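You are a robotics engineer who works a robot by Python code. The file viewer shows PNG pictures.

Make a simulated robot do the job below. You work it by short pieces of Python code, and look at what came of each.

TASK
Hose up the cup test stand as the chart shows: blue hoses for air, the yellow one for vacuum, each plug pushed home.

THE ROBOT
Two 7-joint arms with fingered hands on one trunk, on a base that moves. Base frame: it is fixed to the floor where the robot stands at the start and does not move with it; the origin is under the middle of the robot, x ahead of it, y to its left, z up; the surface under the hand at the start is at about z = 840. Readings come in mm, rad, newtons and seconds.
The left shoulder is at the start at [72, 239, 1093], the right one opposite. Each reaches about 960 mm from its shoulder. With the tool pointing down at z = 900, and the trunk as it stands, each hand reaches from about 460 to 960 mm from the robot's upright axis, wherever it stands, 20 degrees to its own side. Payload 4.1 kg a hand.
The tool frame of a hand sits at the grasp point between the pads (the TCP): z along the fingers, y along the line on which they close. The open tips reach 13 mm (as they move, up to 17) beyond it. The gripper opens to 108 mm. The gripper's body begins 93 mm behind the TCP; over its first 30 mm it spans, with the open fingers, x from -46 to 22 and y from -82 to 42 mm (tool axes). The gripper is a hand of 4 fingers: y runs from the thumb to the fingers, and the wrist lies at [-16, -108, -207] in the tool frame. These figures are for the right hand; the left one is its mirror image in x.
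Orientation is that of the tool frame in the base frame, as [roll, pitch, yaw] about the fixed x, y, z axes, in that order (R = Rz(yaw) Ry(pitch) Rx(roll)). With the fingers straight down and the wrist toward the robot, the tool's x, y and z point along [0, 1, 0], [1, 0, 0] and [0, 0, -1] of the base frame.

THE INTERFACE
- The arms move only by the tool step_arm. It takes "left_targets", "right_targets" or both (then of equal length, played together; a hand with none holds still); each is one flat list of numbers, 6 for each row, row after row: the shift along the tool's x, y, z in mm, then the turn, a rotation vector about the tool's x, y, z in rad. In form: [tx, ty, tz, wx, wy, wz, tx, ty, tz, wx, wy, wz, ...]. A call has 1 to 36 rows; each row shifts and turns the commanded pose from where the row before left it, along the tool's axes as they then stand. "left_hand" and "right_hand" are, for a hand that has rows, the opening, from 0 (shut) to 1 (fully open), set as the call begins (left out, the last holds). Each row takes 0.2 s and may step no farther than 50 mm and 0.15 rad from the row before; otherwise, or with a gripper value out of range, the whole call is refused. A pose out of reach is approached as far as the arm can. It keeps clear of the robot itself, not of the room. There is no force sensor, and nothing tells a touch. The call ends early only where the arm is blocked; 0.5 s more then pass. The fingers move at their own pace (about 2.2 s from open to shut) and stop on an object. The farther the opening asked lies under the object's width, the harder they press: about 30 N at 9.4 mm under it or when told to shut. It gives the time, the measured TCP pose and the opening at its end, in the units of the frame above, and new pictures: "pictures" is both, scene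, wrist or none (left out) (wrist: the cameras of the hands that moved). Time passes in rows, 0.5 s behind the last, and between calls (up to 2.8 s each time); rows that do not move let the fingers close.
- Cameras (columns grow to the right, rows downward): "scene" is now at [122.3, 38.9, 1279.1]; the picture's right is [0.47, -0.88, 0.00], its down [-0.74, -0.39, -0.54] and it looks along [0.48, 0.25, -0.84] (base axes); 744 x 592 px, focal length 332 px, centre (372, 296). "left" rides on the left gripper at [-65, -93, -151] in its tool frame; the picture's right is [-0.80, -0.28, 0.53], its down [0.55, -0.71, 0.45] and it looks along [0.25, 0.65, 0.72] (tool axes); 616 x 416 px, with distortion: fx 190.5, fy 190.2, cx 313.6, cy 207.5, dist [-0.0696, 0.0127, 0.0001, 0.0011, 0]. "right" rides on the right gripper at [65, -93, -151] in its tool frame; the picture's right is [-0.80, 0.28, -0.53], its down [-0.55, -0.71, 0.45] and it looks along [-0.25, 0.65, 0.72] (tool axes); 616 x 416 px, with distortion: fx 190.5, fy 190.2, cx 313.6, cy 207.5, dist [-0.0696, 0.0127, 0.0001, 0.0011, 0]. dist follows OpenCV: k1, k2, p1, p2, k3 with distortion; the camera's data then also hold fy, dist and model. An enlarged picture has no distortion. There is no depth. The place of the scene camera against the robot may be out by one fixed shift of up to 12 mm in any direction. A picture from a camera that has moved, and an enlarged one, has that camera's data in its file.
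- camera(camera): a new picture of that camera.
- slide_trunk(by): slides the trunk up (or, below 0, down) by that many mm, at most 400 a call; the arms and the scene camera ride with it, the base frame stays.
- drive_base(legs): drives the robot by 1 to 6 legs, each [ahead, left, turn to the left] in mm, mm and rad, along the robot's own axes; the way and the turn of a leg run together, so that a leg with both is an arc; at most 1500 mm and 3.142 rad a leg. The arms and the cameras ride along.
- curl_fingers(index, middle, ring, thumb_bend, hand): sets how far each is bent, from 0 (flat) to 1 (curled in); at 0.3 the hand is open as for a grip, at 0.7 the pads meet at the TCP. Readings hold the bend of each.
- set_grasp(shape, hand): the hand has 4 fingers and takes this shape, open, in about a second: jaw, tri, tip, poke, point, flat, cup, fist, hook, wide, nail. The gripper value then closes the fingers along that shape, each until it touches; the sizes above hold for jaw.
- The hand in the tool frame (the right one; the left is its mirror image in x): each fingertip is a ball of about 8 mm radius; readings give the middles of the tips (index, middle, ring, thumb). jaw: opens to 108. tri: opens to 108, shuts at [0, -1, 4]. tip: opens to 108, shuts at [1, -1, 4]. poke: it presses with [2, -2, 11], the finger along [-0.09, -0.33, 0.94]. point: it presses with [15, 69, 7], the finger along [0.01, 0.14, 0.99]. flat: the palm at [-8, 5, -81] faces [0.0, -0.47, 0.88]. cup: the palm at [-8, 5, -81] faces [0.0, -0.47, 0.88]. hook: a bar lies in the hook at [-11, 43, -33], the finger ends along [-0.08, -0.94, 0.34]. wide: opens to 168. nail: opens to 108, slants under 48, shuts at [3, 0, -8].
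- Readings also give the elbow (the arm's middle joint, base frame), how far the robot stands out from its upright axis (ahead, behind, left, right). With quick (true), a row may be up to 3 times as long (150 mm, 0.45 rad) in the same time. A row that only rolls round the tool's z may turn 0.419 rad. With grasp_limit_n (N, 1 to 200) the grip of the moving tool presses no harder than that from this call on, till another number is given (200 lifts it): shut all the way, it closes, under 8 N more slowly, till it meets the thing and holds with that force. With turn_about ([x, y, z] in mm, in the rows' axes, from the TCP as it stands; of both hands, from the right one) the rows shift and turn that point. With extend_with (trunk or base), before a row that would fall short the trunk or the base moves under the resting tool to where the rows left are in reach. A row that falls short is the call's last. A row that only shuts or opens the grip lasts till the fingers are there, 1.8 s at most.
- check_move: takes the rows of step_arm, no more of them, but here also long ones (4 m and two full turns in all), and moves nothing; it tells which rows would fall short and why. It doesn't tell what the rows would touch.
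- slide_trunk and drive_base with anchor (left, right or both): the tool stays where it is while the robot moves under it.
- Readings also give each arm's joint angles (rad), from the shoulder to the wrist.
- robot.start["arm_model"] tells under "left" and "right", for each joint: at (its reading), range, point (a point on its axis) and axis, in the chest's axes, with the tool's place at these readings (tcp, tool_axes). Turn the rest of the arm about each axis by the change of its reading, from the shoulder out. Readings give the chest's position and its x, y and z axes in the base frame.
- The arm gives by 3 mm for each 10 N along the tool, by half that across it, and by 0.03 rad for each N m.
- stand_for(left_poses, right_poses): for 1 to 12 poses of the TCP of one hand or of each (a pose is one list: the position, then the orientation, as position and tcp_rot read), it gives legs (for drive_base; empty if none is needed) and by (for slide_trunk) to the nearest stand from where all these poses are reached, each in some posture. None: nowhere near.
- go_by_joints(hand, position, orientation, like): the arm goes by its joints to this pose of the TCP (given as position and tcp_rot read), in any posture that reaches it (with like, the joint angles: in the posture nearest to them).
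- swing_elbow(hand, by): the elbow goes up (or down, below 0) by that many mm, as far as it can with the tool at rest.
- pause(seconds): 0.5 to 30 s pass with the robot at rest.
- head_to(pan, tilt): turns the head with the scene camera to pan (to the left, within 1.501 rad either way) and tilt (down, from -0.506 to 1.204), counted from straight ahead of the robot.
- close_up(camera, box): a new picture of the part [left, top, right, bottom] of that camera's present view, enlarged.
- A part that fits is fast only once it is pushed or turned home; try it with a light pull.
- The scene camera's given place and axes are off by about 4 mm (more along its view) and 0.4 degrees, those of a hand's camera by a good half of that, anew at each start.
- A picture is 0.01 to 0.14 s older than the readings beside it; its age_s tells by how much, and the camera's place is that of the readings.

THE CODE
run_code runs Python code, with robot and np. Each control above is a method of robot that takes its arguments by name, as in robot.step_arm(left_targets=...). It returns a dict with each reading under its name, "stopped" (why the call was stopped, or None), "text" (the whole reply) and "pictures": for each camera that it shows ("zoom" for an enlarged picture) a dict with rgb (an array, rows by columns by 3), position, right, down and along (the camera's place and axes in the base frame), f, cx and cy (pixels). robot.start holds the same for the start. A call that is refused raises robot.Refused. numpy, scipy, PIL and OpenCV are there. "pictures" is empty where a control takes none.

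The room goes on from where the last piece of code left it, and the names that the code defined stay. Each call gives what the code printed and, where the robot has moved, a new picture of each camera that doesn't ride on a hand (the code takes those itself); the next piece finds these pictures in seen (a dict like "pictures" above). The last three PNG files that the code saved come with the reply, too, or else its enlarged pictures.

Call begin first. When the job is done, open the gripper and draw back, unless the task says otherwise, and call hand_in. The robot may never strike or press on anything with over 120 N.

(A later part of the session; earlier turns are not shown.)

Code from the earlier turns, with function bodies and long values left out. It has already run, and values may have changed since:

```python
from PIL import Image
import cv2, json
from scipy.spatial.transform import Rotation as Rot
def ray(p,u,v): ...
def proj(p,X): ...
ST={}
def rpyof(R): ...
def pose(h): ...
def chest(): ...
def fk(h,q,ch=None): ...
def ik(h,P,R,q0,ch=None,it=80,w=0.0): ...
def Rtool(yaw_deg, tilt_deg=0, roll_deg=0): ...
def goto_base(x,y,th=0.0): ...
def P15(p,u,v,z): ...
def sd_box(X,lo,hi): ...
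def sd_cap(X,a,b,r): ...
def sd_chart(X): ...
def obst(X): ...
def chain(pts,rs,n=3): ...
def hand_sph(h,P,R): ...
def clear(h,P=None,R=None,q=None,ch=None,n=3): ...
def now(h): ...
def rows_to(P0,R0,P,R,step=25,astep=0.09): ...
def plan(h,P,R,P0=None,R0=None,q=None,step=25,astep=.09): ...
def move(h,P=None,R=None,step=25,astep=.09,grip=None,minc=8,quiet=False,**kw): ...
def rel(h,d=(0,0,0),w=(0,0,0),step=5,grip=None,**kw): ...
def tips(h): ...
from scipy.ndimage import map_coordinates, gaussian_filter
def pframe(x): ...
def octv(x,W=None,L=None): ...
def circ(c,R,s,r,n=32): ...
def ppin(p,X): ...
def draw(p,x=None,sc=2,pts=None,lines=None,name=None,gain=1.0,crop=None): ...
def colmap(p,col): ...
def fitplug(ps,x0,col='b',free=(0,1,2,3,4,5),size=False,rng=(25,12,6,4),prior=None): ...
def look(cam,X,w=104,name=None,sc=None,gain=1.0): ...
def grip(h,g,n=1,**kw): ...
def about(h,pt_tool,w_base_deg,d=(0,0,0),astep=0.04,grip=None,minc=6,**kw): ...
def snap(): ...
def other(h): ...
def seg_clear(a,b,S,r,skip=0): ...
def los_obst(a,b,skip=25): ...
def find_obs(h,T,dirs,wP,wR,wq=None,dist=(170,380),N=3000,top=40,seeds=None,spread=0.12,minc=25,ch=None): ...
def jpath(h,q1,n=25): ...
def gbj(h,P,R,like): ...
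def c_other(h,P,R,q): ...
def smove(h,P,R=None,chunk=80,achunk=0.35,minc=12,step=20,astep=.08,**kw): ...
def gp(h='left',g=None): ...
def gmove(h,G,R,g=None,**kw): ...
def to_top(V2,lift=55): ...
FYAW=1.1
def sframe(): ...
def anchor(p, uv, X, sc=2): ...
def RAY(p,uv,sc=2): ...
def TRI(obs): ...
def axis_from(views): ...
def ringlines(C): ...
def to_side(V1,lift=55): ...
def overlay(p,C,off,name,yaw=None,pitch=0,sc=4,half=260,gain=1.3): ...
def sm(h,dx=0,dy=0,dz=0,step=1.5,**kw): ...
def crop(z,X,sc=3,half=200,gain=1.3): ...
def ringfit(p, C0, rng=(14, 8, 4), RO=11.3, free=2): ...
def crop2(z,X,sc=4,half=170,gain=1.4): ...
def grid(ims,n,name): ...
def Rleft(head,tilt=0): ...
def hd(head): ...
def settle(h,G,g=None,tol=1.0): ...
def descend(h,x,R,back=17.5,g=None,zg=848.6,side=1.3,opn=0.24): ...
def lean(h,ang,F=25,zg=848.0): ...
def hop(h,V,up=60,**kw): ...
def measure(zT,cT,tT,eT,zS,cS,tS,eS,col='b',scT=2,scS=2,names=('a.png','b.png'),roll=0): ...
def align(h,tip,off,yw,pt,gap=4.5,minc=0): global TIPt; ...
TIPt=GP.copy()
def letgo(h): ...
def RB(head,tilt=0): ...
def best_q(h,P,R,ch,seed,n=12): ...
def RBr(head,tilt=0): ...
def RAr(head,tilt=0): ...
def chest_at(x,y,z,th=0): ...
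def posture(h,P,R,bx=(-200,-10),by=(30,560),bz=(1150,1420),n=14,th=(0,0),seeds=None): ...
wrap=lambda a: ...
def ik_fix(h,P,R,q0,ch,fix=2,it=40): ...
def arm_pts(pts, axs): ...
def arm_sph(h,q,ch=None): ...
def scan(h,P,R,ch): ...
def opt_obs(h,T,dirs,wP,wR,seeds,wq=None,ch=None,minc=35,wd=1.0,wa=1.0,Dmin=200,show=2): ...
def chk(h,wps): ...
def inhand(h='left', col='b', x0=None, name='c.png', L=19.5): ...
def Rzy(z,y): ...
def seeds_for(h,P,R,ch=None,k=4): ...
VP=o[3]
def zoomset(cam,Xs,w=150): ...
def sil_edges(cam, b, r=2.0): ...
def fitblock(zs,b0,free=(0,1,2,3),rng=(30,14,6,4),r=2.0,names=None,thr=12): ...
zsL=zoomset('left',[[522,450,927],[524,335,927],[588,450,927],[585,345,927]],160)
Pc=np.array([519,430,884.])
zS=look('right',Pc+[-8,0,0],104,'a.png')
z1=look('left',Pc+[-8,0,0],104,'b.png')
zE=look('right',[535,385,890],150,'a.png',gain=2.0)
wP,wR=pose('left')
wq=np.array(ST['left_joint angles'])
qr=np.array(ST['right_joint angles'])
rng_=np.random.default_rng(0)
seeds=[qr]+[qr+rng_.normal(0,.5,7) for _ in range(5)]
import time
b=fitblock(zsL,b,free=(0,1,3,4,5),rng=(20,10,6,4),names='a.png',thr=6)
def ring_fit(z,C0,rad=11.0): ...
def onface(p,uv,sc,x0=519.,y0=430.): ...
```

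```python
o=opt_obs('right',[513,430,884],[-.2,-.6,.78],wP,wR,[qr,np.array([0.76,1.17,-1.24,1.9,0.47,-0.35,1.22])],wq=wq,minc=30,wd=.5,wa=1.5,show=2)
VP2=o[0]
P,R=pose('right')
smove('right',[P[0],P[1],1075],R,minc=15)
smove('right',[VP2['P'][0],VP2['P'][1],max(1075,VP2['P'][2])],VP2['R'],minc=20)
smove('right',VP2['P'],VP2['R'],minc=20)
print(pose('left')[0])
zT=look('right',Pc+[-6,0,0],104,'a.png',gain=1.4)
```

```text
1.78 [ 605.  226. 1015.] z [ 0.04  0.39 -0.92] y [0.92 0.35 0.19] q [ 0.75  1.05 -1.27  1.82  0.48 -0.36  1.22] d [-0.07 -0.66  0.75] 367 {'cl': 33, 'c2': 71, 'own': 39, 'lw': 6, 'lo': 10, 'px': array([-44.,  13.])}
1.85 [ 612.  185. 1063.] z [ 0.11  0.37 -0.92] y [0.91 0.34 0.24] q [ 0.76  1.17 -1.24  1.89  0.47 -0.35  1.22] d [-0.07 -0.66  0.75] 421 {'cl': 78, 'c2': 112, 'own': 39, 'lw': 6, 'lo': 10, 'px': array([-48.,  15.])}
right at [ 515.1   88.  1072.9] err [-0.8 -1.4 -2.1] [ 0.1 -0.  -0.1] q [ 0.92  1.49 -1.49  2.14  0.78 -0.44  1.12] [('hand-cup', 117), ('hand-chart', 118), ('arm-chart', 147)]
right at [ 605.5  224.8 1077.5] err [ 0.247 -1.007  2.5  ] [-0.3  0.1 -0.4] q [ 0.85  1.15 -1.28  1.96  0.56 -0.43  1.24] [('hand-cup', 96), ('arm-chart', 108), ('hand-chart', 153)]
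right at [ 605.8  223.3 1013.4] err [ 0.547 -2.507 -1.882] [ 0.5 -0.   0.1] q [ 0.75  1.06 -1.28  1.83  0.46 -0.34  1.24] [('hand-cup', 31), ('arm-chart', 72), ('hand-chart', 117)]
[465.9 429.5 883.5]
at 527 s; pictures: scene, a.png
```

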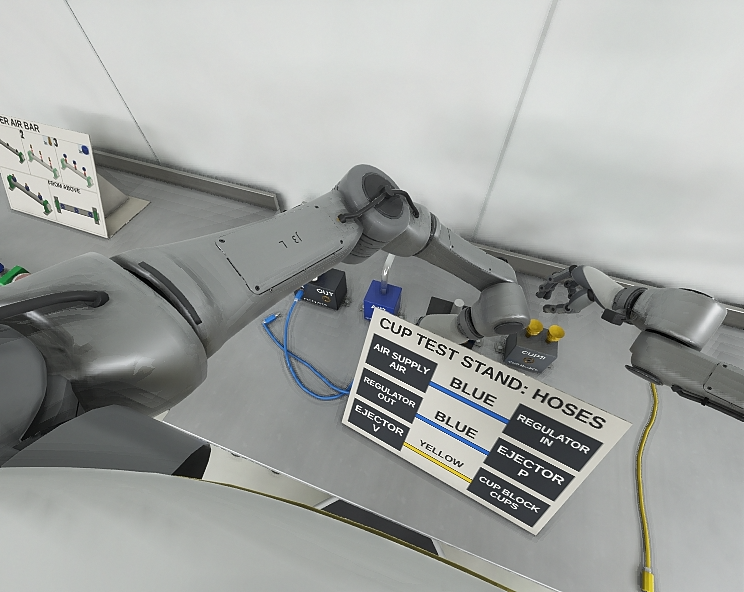

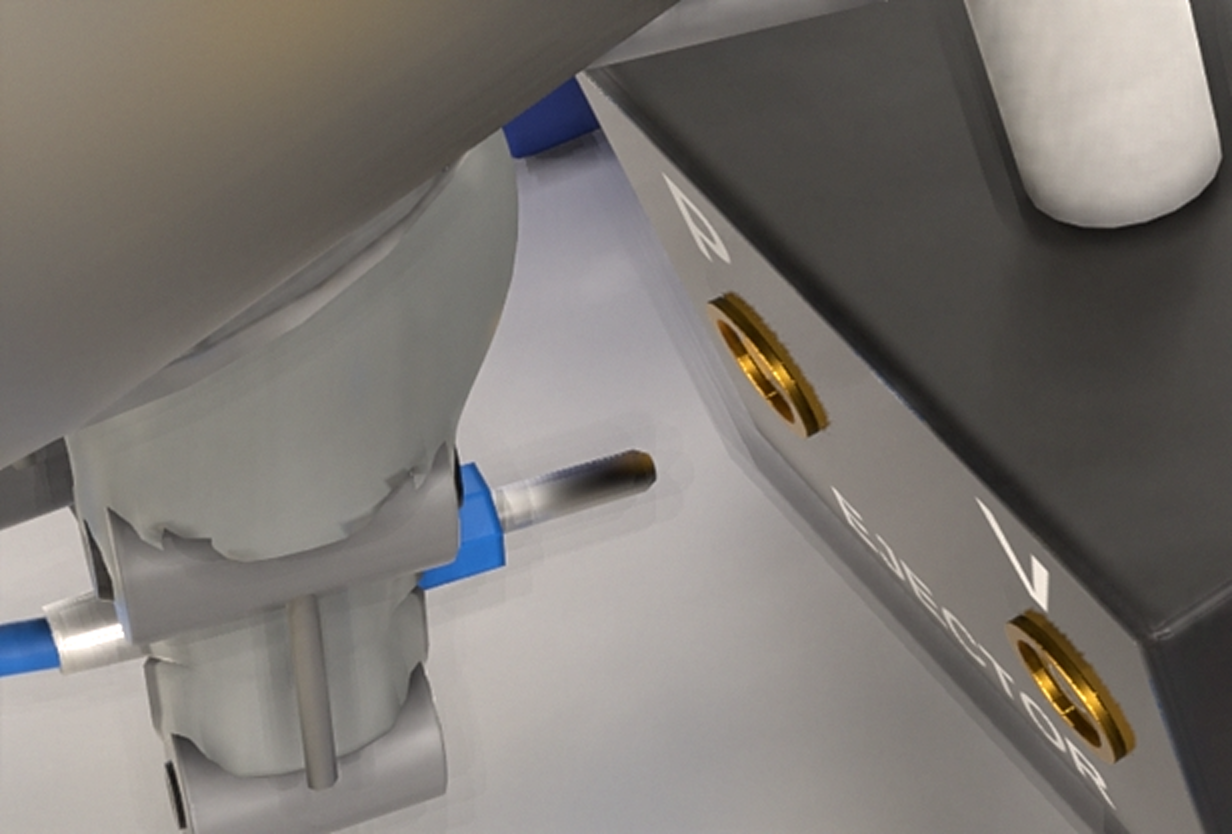

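```python
def cr(z,box,sc,gain=1.5,step=20):
    # box in x2 pixel coordinates; ticks are drawn in x2 coordinates
    im=draw(z,None,sc=sc,gain=gain);k=sc/2
    l,t,r,b=box;im=np.ascontiguousarray(im[int(t*k):int(b*k),int(l*k):int(r*k)])
    for u in range((l//step+1)*step,r,step):
        x=int((u+.5)*k-.5-l*k);cv2.line(im,(x,0),(x,8),(255,0,0),1)
        if u%(step*2)==0:cv2.putText(im,str(u),(x-14,22),0,.45,(255,0,0),1)
    for v in range((t//step+1)*step,b,step):
        y=int((v+.5)*k-.5-t*k);cv2.line(im,(0,y),(8,y),(255,0,0),1)
        if v%(step*2)==0:cv2.putText(im,str(v),(10,y+4),0,.45,(255,0,0),1)
    return im
Image.fromarray(cr(zT,[460,270,860,560],6)).save('a.png')
Image.fromarray(cr(zS,[440,270,860,540],6)).save('b.png')
```

```text
at 527 s; pictures: a.png, b.png
```

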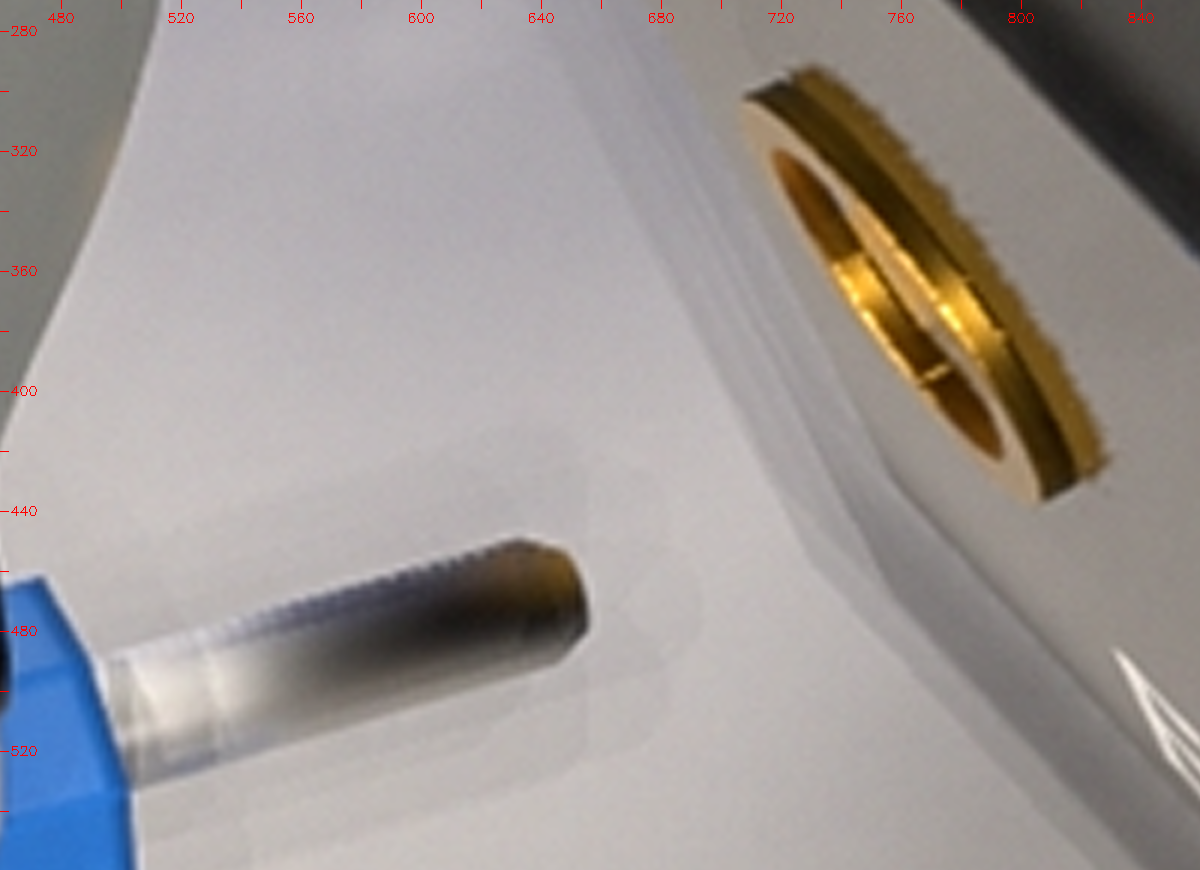

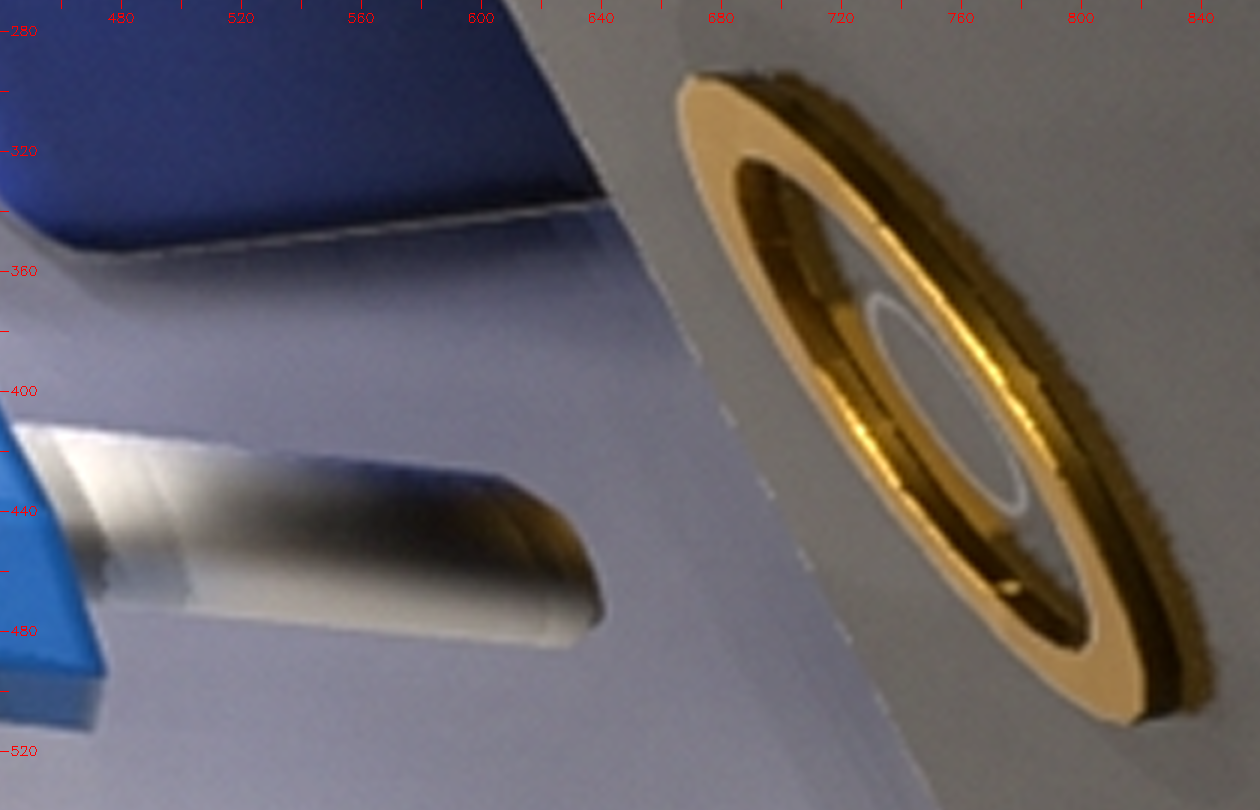

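```python
C,tip,off,yw,pt,x,pT,pS=measure(zT,(757,371),(652.7,466.7),[[(495,489),(633.3,449.3)],[(505,532.7),(645,490.7)]],zS,(743.7,404),(633,458.7),[[(446.7,411.7),(605,428.3)],[(471.7,471.7),(630,486)]],names=('a.png','b.png'))
e1=[[(320,510),(497,429)],[(360,575),(528,497)]]
print(axis_from([(pS,2,[[(446.7,411.7),(605,428.3)],[(471.7,471.7),(630,486)]]),(z1,2,e1)]))
t1,e=TRI([(zS,(633,458.7),2),(z1,(524,457),2)]);print(tip,t1,e)
z1b,x1=inhand('left',name='c.png');c_,R_=pframe(x1);print('tip by left cam',c_+R_[:,0]*16.3)
```

```text
ring [524.158 426.059 884.807] [0.7, 0.7] tip off [-14.763  -5.966  -1.215] [0.1, 0.1] yaw -6.1 pitch -13.1
(array([ 0.968, -0.093, -0.231]), np.float64(-5.457615418199666), np.float64(-13.3693241849877))
[509.512 419.811 883.591] [507.136 428.147 883.16 ] [4.5, 4.5]
fit (array([490.579, 430.899, 888.777,  -8.071, -11.284,  -8.631]), np.float64(0.11446723090548812), 69) tool front [-23.435   0.925  -9.424] pitch rel -1.5 yaw rel -9.1
tip by left cam [506.405 428.655 885.588]
at 527 s; pictures: a.png, b.png, c.png
```

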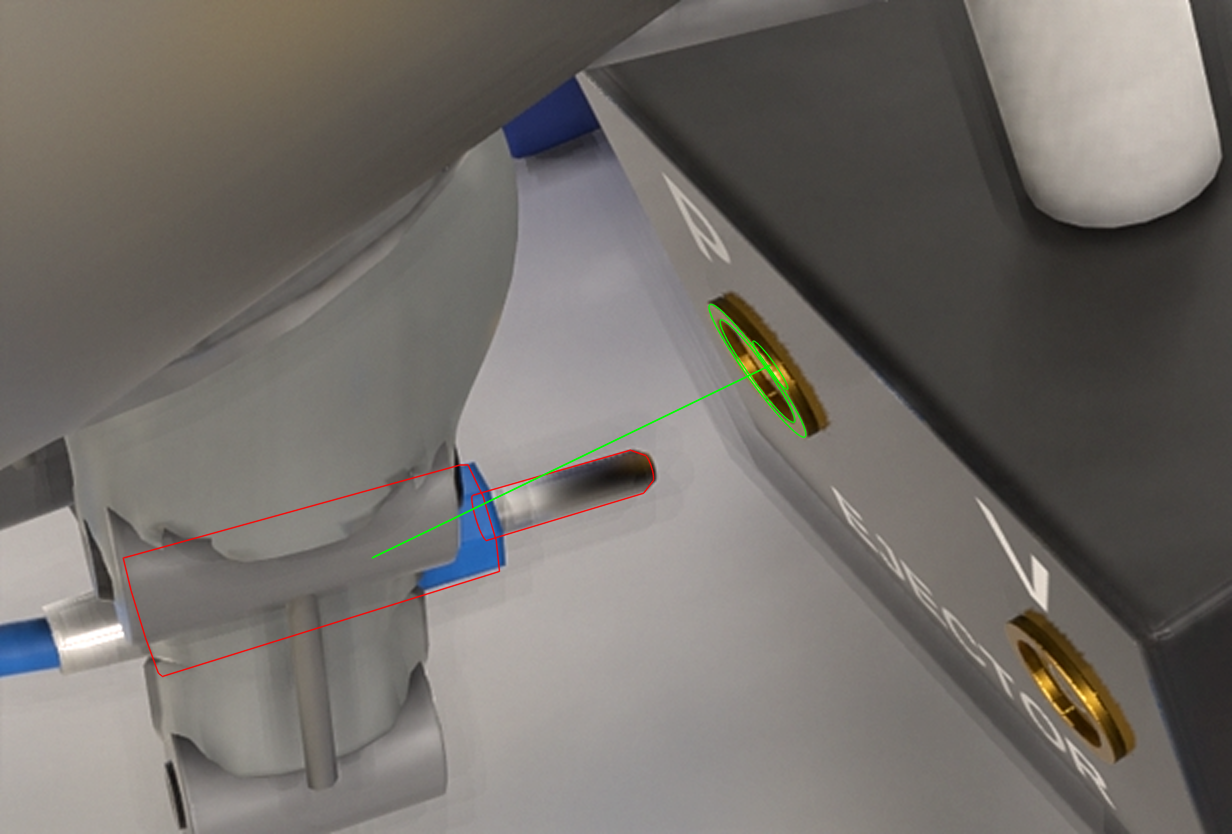

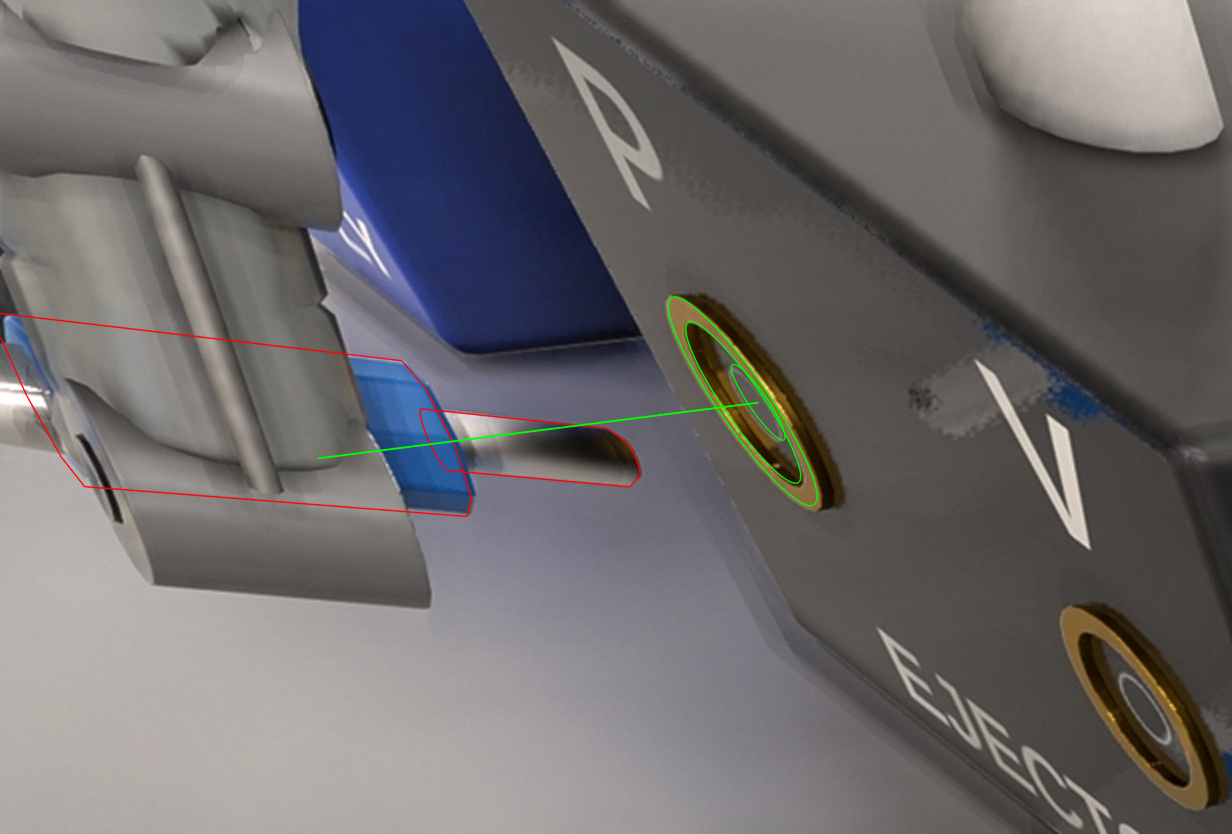

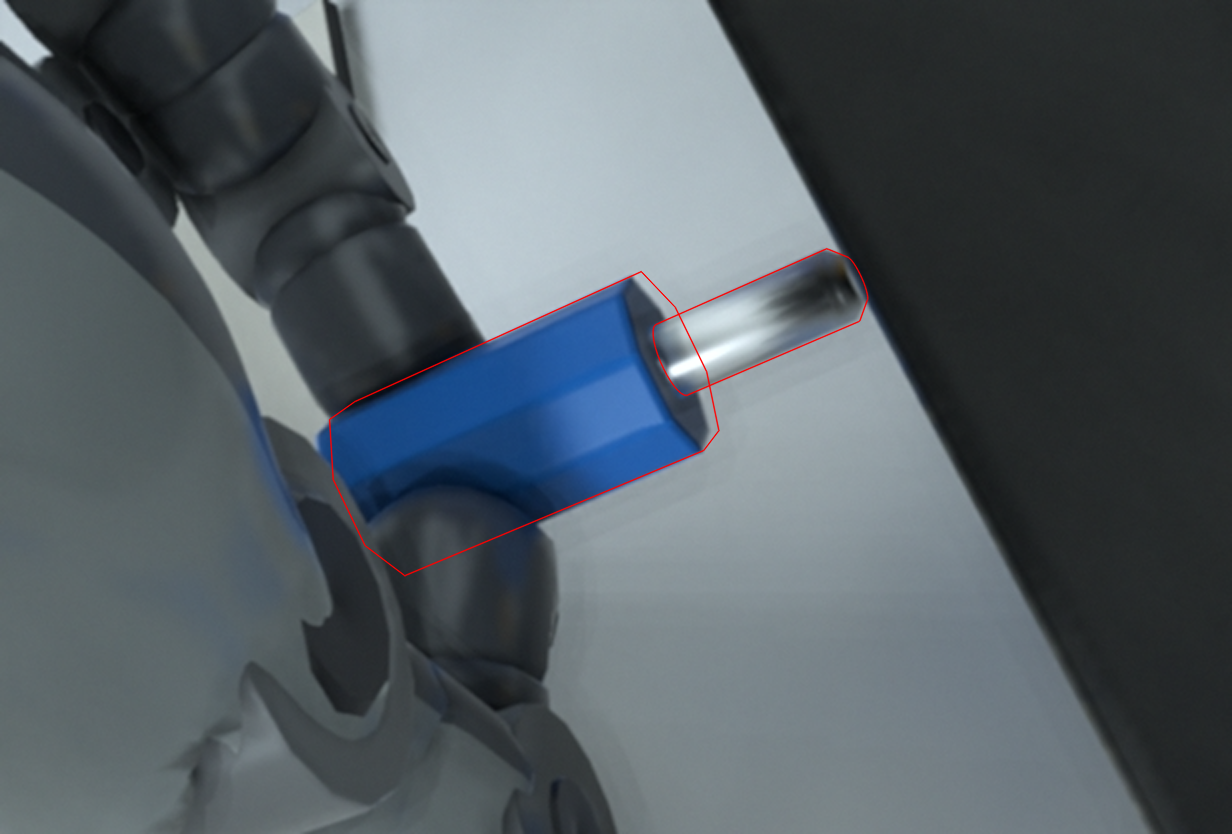

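```python
tipL=np.array([506.4,428.6,885.0])
def dry(h,tip,off,yw,pt,gap):
    P,R=pose(h);Tt=R.T@(tip-P)
    w=(Rot.from_euler('Z',FYAW,degrees=True)*Rot.from_euler('ZY',[yw,-pt],degrees=True).inv()).as_matrix()
    Rn=w@R;Pn=tip+sframe()@(np.array([-gap,0,0])-off)-Rn@Tt
    q,e=ik(h,Pn,Rn,ST[h+'_joint angles']);print(gap,Pn.round(1),'z',Rn[:,2].round(2),q.round(2),np.round(e,2),clear(h,Pn,Rn,q),int(c_other(h,Pn,Rn,q)))
for p_ in (-13,-11,-9):
    for g_ in (4.5,-19):dry('left',tipL,off,-5.8,p_,g_)
print(now('left'))
```

```text
4.5 [477.6 430.8 875.7] z [ 0.06 -0.02 -1.  ] [ 1.34  0.1  -1.97  1.04 -1.66  1.47 -0.14] 0.0 [('hand-ej', 15), ('arm-chart', 28), ('hand-gus', 35)] 85
-19 [501.1 431.3 875.7] z [ 0.06 -0.02 -1.  ] [ 1.34  0.09 -1.96  0.94 -1.65  1.47 -0.22] 0.0 [('hand-ej', -7), ('hand-air', 41), ('arm-chart', 52)] 83
4.5 [477.3 430.8 877. ] z [ 0.02 -0.02 -1.  ] [ 1.34  0.11 -1.96  1.02 -1.64  1.48 -0.18] 0.0 [('hand-ej', 14), ('arm-chart', 35), ('hand-gus', 37)] 83
-19 [500.8 431.3 877. ] z [ 0.02 -0.02 -1.  ] [ 1.33  0.09 -1.95  0.92 -1.63  1.49 -0.26] 0.0 [('hand-ej', -9), ('hand-air', 40), ('arm-chart', 58)] 83
4.5 [477.  430.8 878.4] z [-0.01 -0.02 -1.  ] [ 1.33  0.11 -1.95  0.99 -1.62  1.5  -0.23] 0.0 [('hand-ej', 12), ('hand-gus', 39), ('arm-chart', 41)] 82
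-19 [500.5 431.3 878.4] z [-0.01 -0.02 -1.  ] [ 1.33  0.09 -1.95  0.9  -1.61  1.5  -0.31] 0.0 [('hand-ej', -10), ('hand-air', 40), ('hand-gus', 61)] 83
[('hand-ej', 21), ('hand-gus', 43), ('arm-chart', 50)]
at 527 s; pictures: none, as the robot has not moved
```

```python
P0,R0=pose('left')
align('left',tipL,off,-5.8,-12.5,gap=4.5,minc=5)
print('expected tip',tipL+sframe()@(np.array([-4.5,0,0])-off))
zT2=look('right',Pc+[-3,0,0],104,'a.png',gain=1.4)
zL2=look('left',gp('left',TIPt),104,'b.png',gain=1.4)
```

```text
tip [516.447 434.157 886.785] [('hand-ej', 15), ('arm-chart', 28), ('hand-gus', 35)]
expected tip [516.547 434.762 886.215]
at 529 s; pictures: scene, a.png, b.png
```

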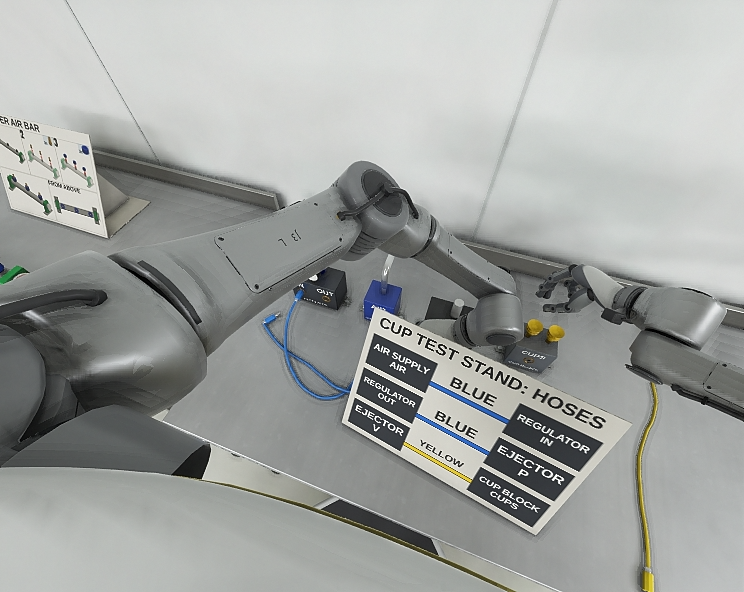

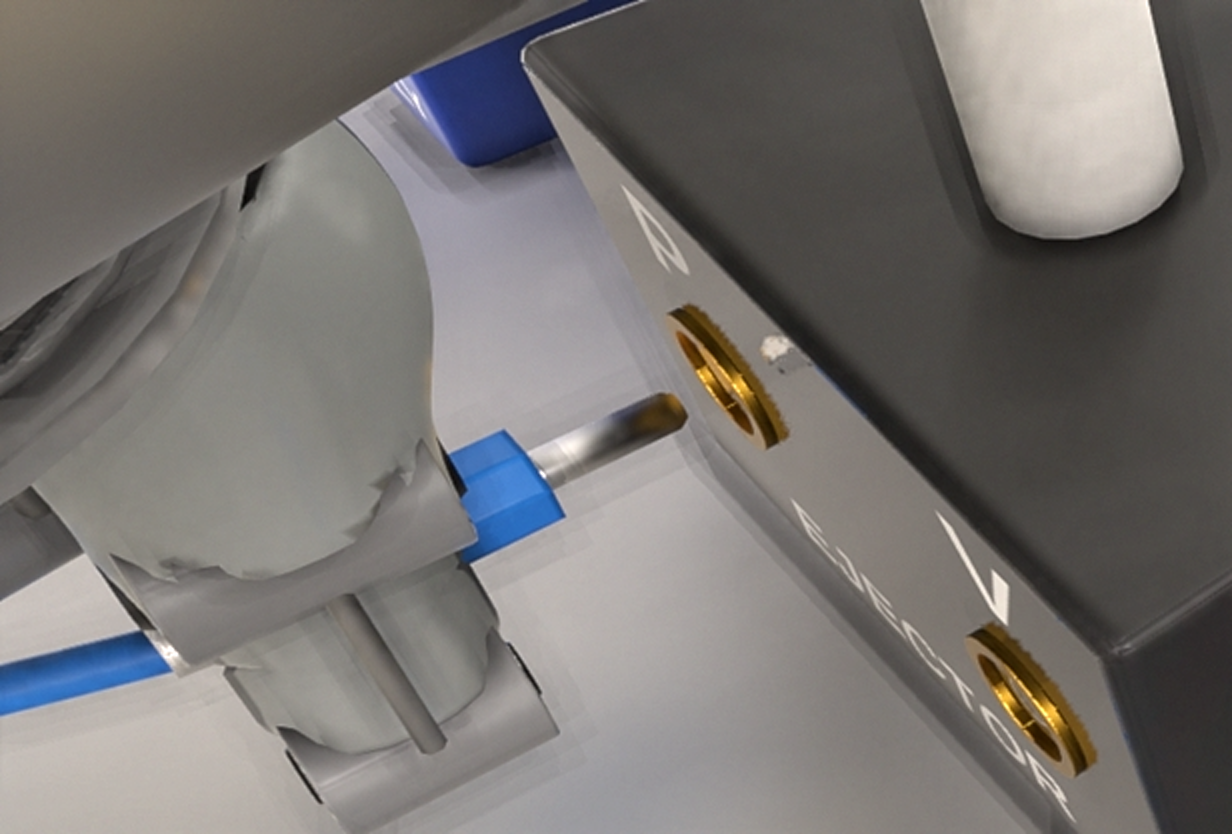

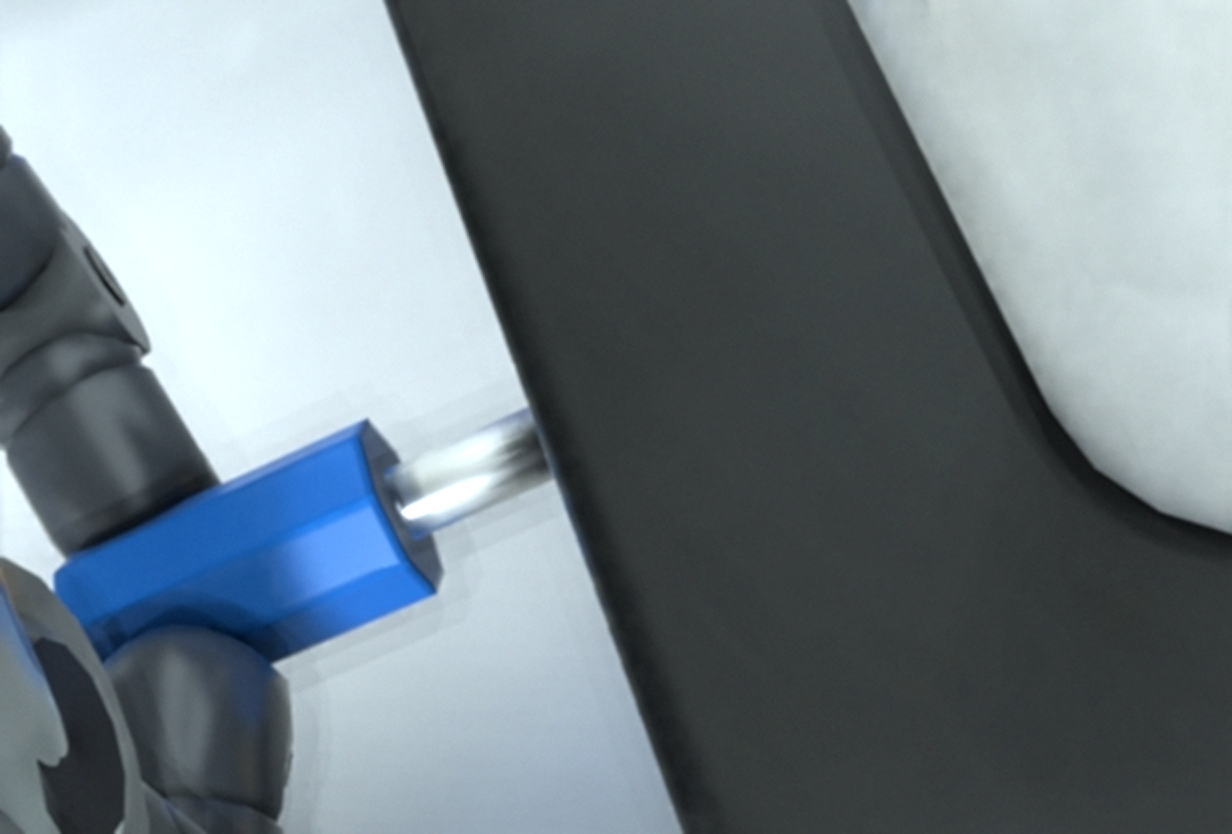

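```python
u0=proj(zT,C)[0];print((u0+.5)*2-.5, (proj(zT2,C)[0]+.5)*2-.5,(proj(pT,C)[0]+.5)*2-.5)
pT2=dict(zT2);pT2['position']=np.array(zT2['position'])+np.array(pT['position'])-np.array(zT['position'])
print((proj(pT2,C)[0]+.5)*2-.5)
overlay(pT2,C,[-4.6,-0.6,0.55],'a.png',sc=5,half=280,gain=1.5)
```

```text
[750.404 371.834] [722.379 384.268] [757.028 370.965]
[728.995 383.377]
at 529 s; pictures: a.png
```

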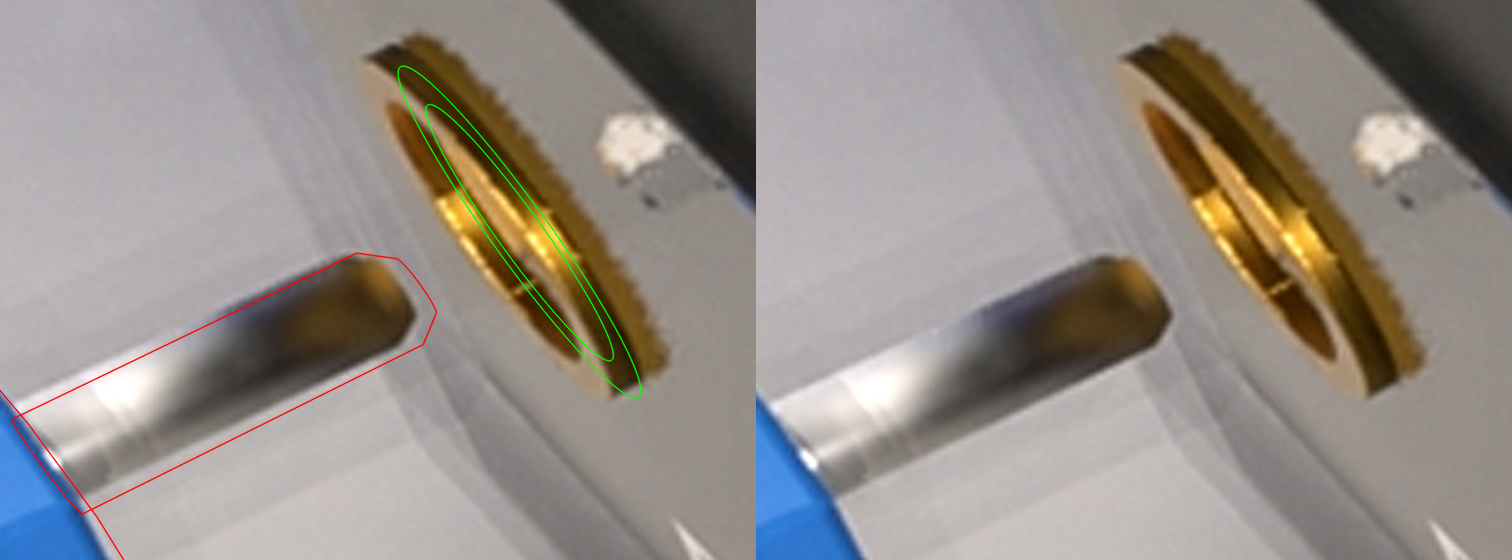

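```python
pT2=anchor(zT2,(716,382),C)
overlay(pT2,C,[-4.6,-0.6,0.55],'a.png',sc=5,half=280,gain=1.5)
```

```text
at 529 s; pictures: a.png
```

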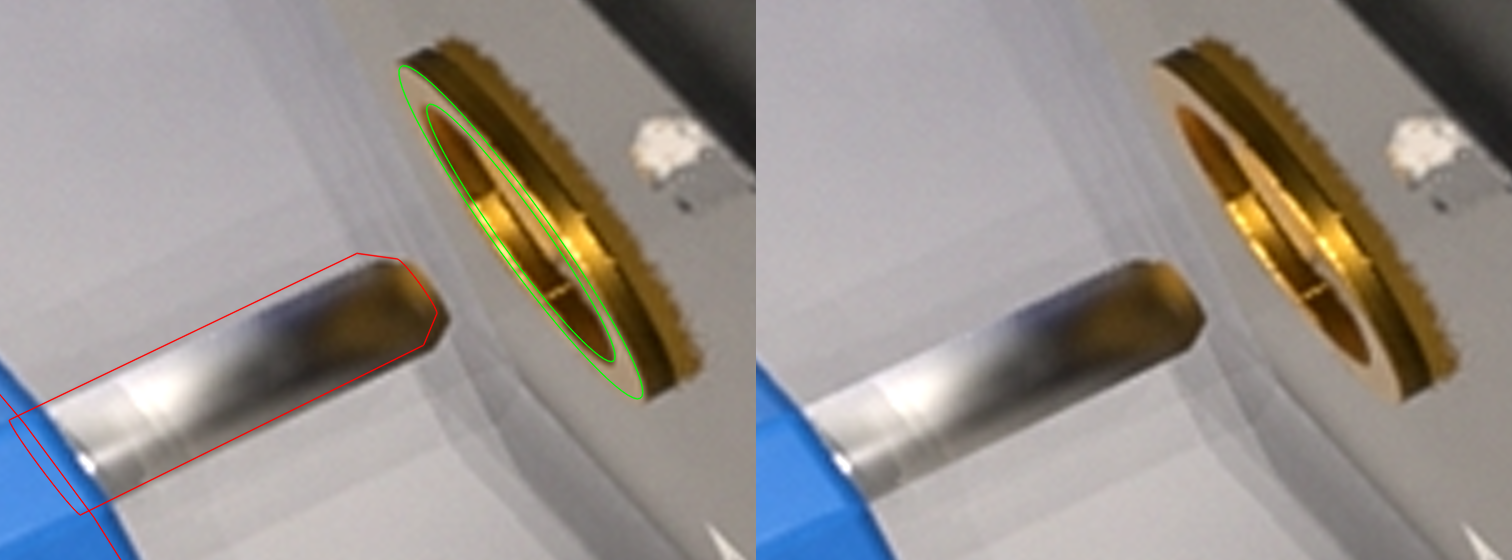

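```python
t0=gp('left',TIPt)
sm('left',dx=3.5,dy=1.1,dz=-0.1)
print(gp('left',TIPt)-t0)
zT3=look('right',Pc+[-3,0,0],104,'b.png',gain=1.4)
def ring_uv(z,ref,uv_ref,half=70):
    # follow the ring from picture ref to picture z by matching the block's face (x2 pixels)
    a=draw(ref,None,sc=2).astype(np.float32);b=draw(z,None,sc=2).astype(np.float32)
    u,v=int(uv_ref[0]),int(uv_ref[1]);T=a[max(v-half*2,0):v+half*2,u+10:u+10+half*3]
    m=cv2.matchTemplate(b,T,cv2.TM_CCOEFF_NORMED);_,mx,_,l=cv2.minMaxLoc(m)
    return (uv_ref[0]+l[0]-(u+10),uv_ref[1]+l[1]-max(v-half*2,0)),mx
uv,mx=ring_uv(zT3,zT2,(716,382));print(uv,mx)
pT3=anchor(zT3,uv,C);overlay(pT3,C,[-0.9,0,0],'a.png',sc=5,half=280,gain=1.5)
```

```text
tip [518.9 434.4 886.4] gap 9.6 [-3.4, 11.8, -7.9] [-2.1, -12.3, -8.8]
[ 2.5  0.2 -0.4]
(716, 381) 0.9739400148391724
at 530 s; pictures: scene, b.png, a.png
```

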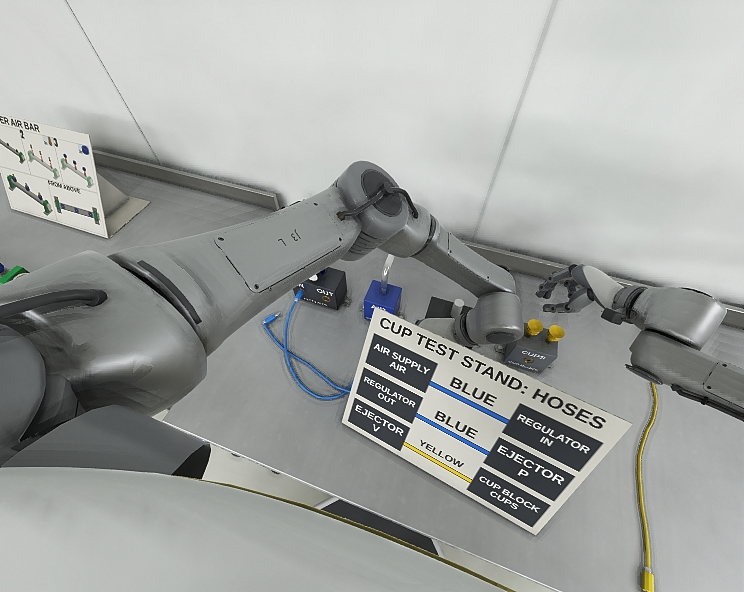

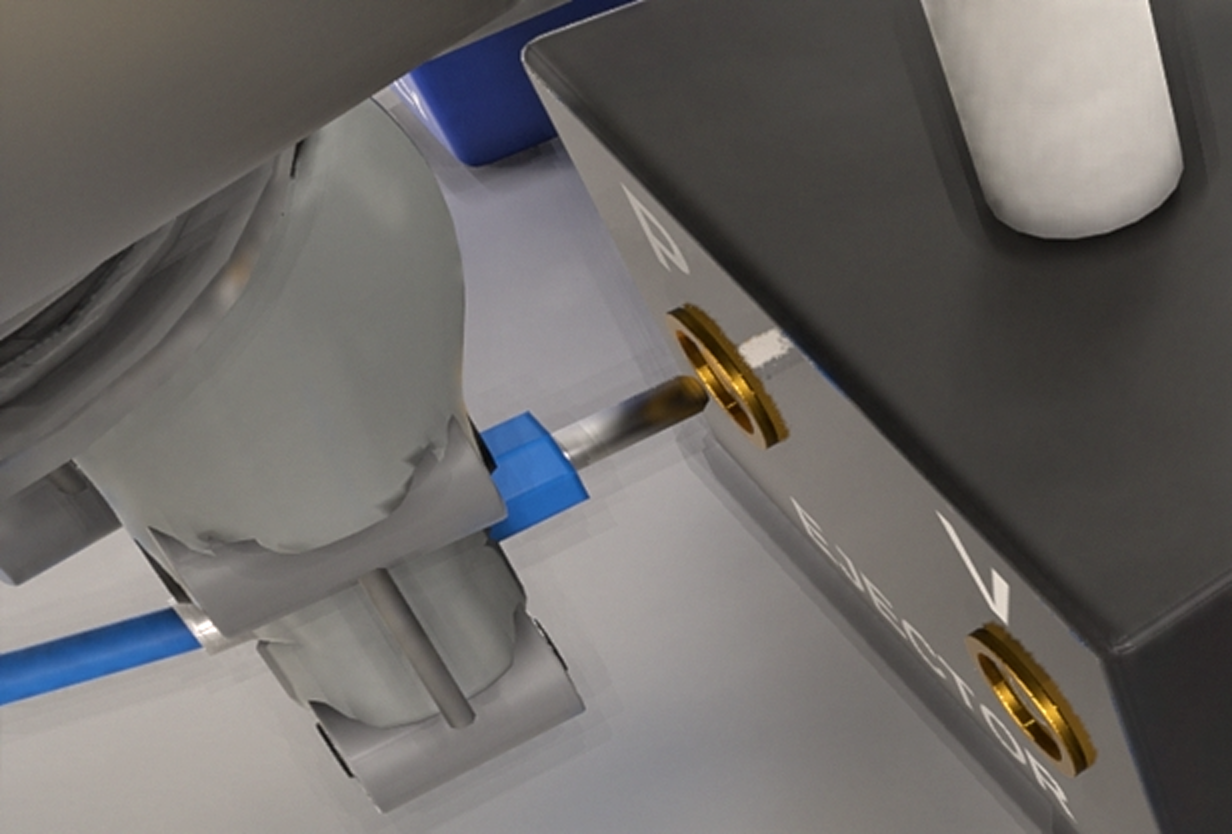

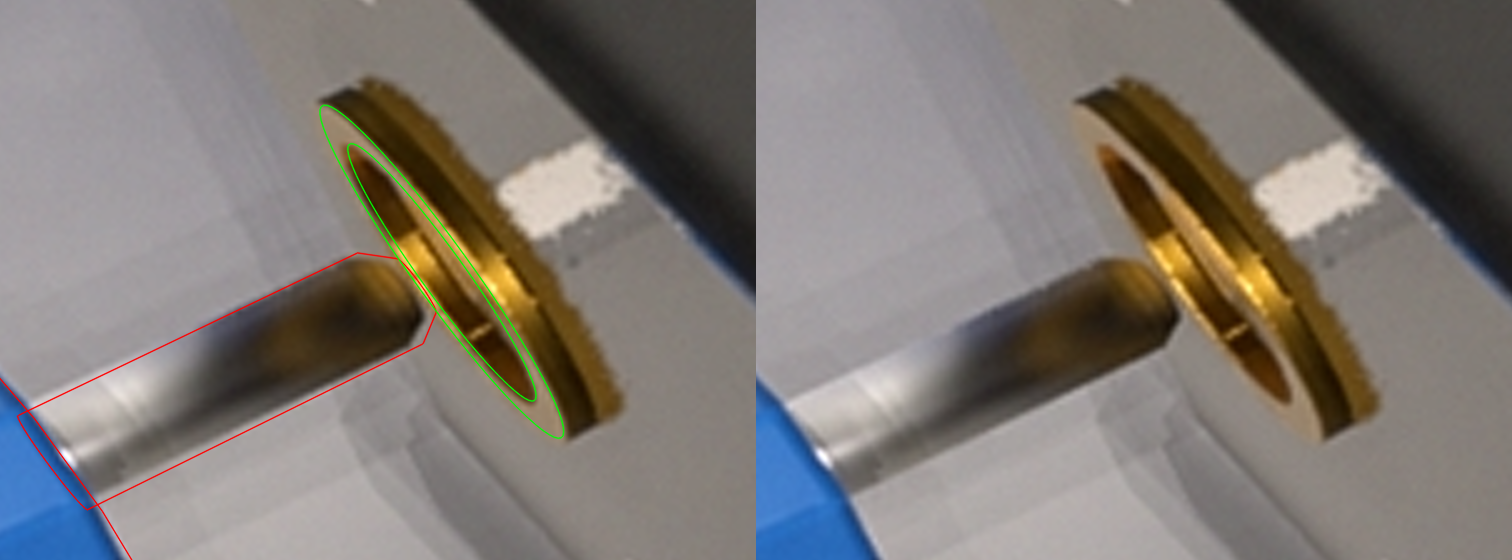

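```python
sm('left',dx=7)
zT4=look('right',Pc+[-3,0,0],104,'b.png',gain=1.4)
uv,mx=ring_uv(zT4,zT2,(716,382));print(uv,mx)
pT4=anchor(zT4,uv,C);overlay(pT4,C,[5.5,0,0],'a.png',sc=5,half=330,gain=1.5)
```

```text
tip [523.  434.3 885.9] gap 10.0 [-3.4, 11.8, -7.9] [-1.8, -11.9, -10.6]
(715, 381) 0.9669910669326782
at 532 s; pictures: scene, b.png, a.png
```

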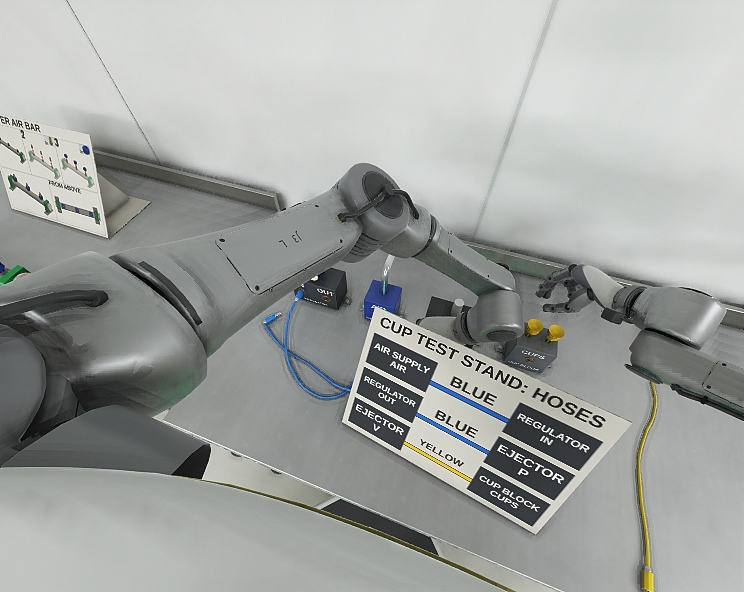

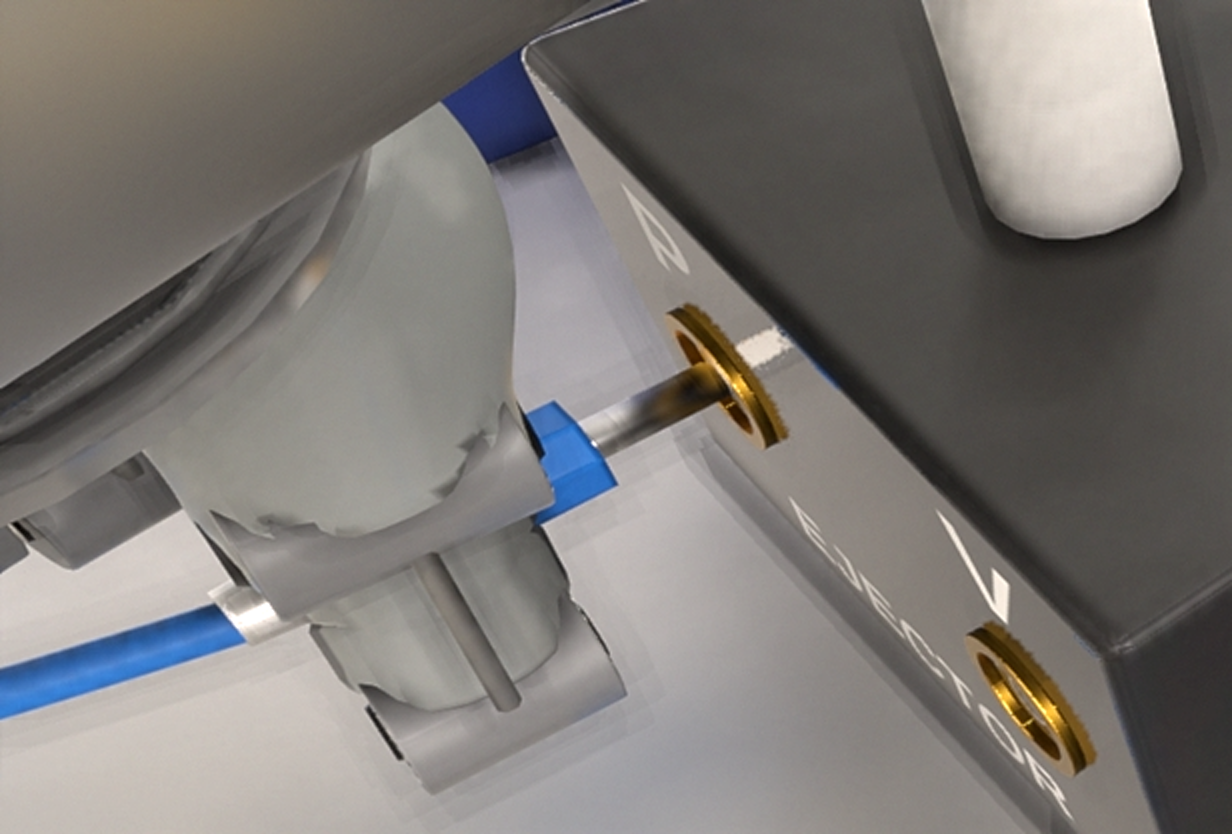

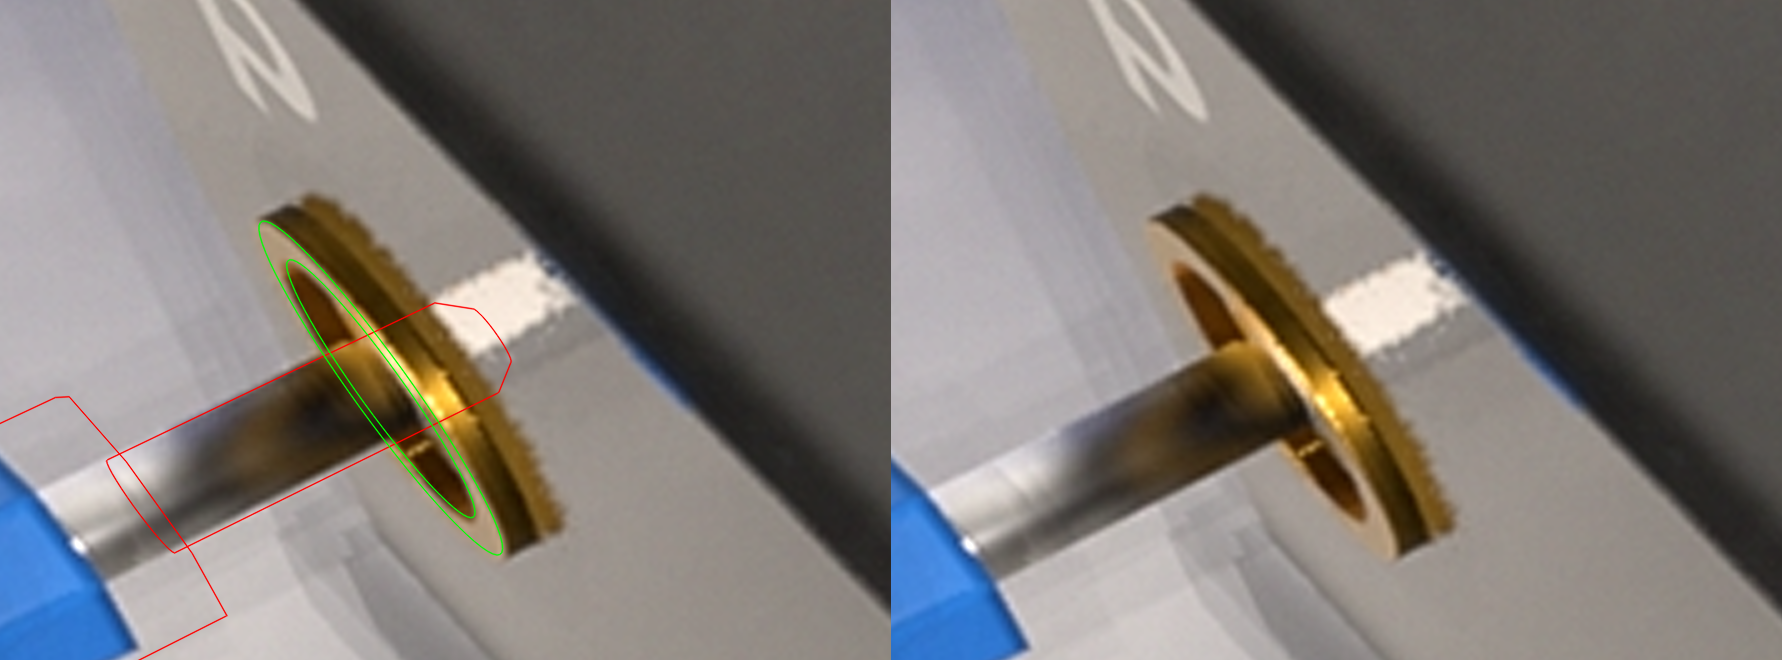

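```python
sm('left',dx=-5.5)
zT5=look('right',Pc+[-3,0,0],104,None)
uvT,mx=ring_uv(zT5,zT2,(716,382));print(uvT,mx)
def to_view(h,V,zs=1075):
    P,R=pose(h)
    smove(h,[P[0],P[1],max(zs,P[2])],R,minc=15)
    smove(h,[V['P'][0],V['P'][1],max(zs,V['P'][2])],V['R'],minc=20)
    smove(h,V['P'],V['R'],minc=15)
to_view('right',VP)
print(gp('left',TIPt))
zS5=look('right',Pc+[-3,0,0],104,None)
Image.fromarray(cr(zT5,[460,270,860,520],6)).save('a.png')
Image.fromarray(cr(zS5,[440,270,860,560],6)).save('b.png')
```

```text
tip [522.7 435.4 885.4] gap 9.5 [-3.4, 11.8, -7.9] [-2.0, -11.5, -9.0]
(728, 385) 0.9757349491119385
right at [ 606.4  223.  1075.4] err [-0.7 -2.2  0.4] [0. 0. 0.] q [ 0.86  1.16 -1.3   1.95  0.56 -0.4   1.24] [('hand-cup', 93), ('arm-chart', 108), ('hand-chart', 152)]
right at [ 514.9  100.9 1074.9] err [-2.329  5.783 -0.1  ] [-0.3 -0.2 -0.2] q [ 0.93  1.48 -1.47  2.17  0.76 -0.48  1.14] [('hand-chart', 113), ('hand-cup', 113), ('arm-chart', 141)]
right at [518.8  95.5 892.4] err [ 1.571  0.383 -0.574] [0.2 0.1 0.1] q [ 0.6   1.17 -1.39  1.76  0.46 -0.32  1.18] [('hand-cup', 34), ('hand-chart', 69), ('arm-chart', 77)]
[522.568 435.449 885.447]
at 542 s; pictures: scene, a.png, b.png
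```

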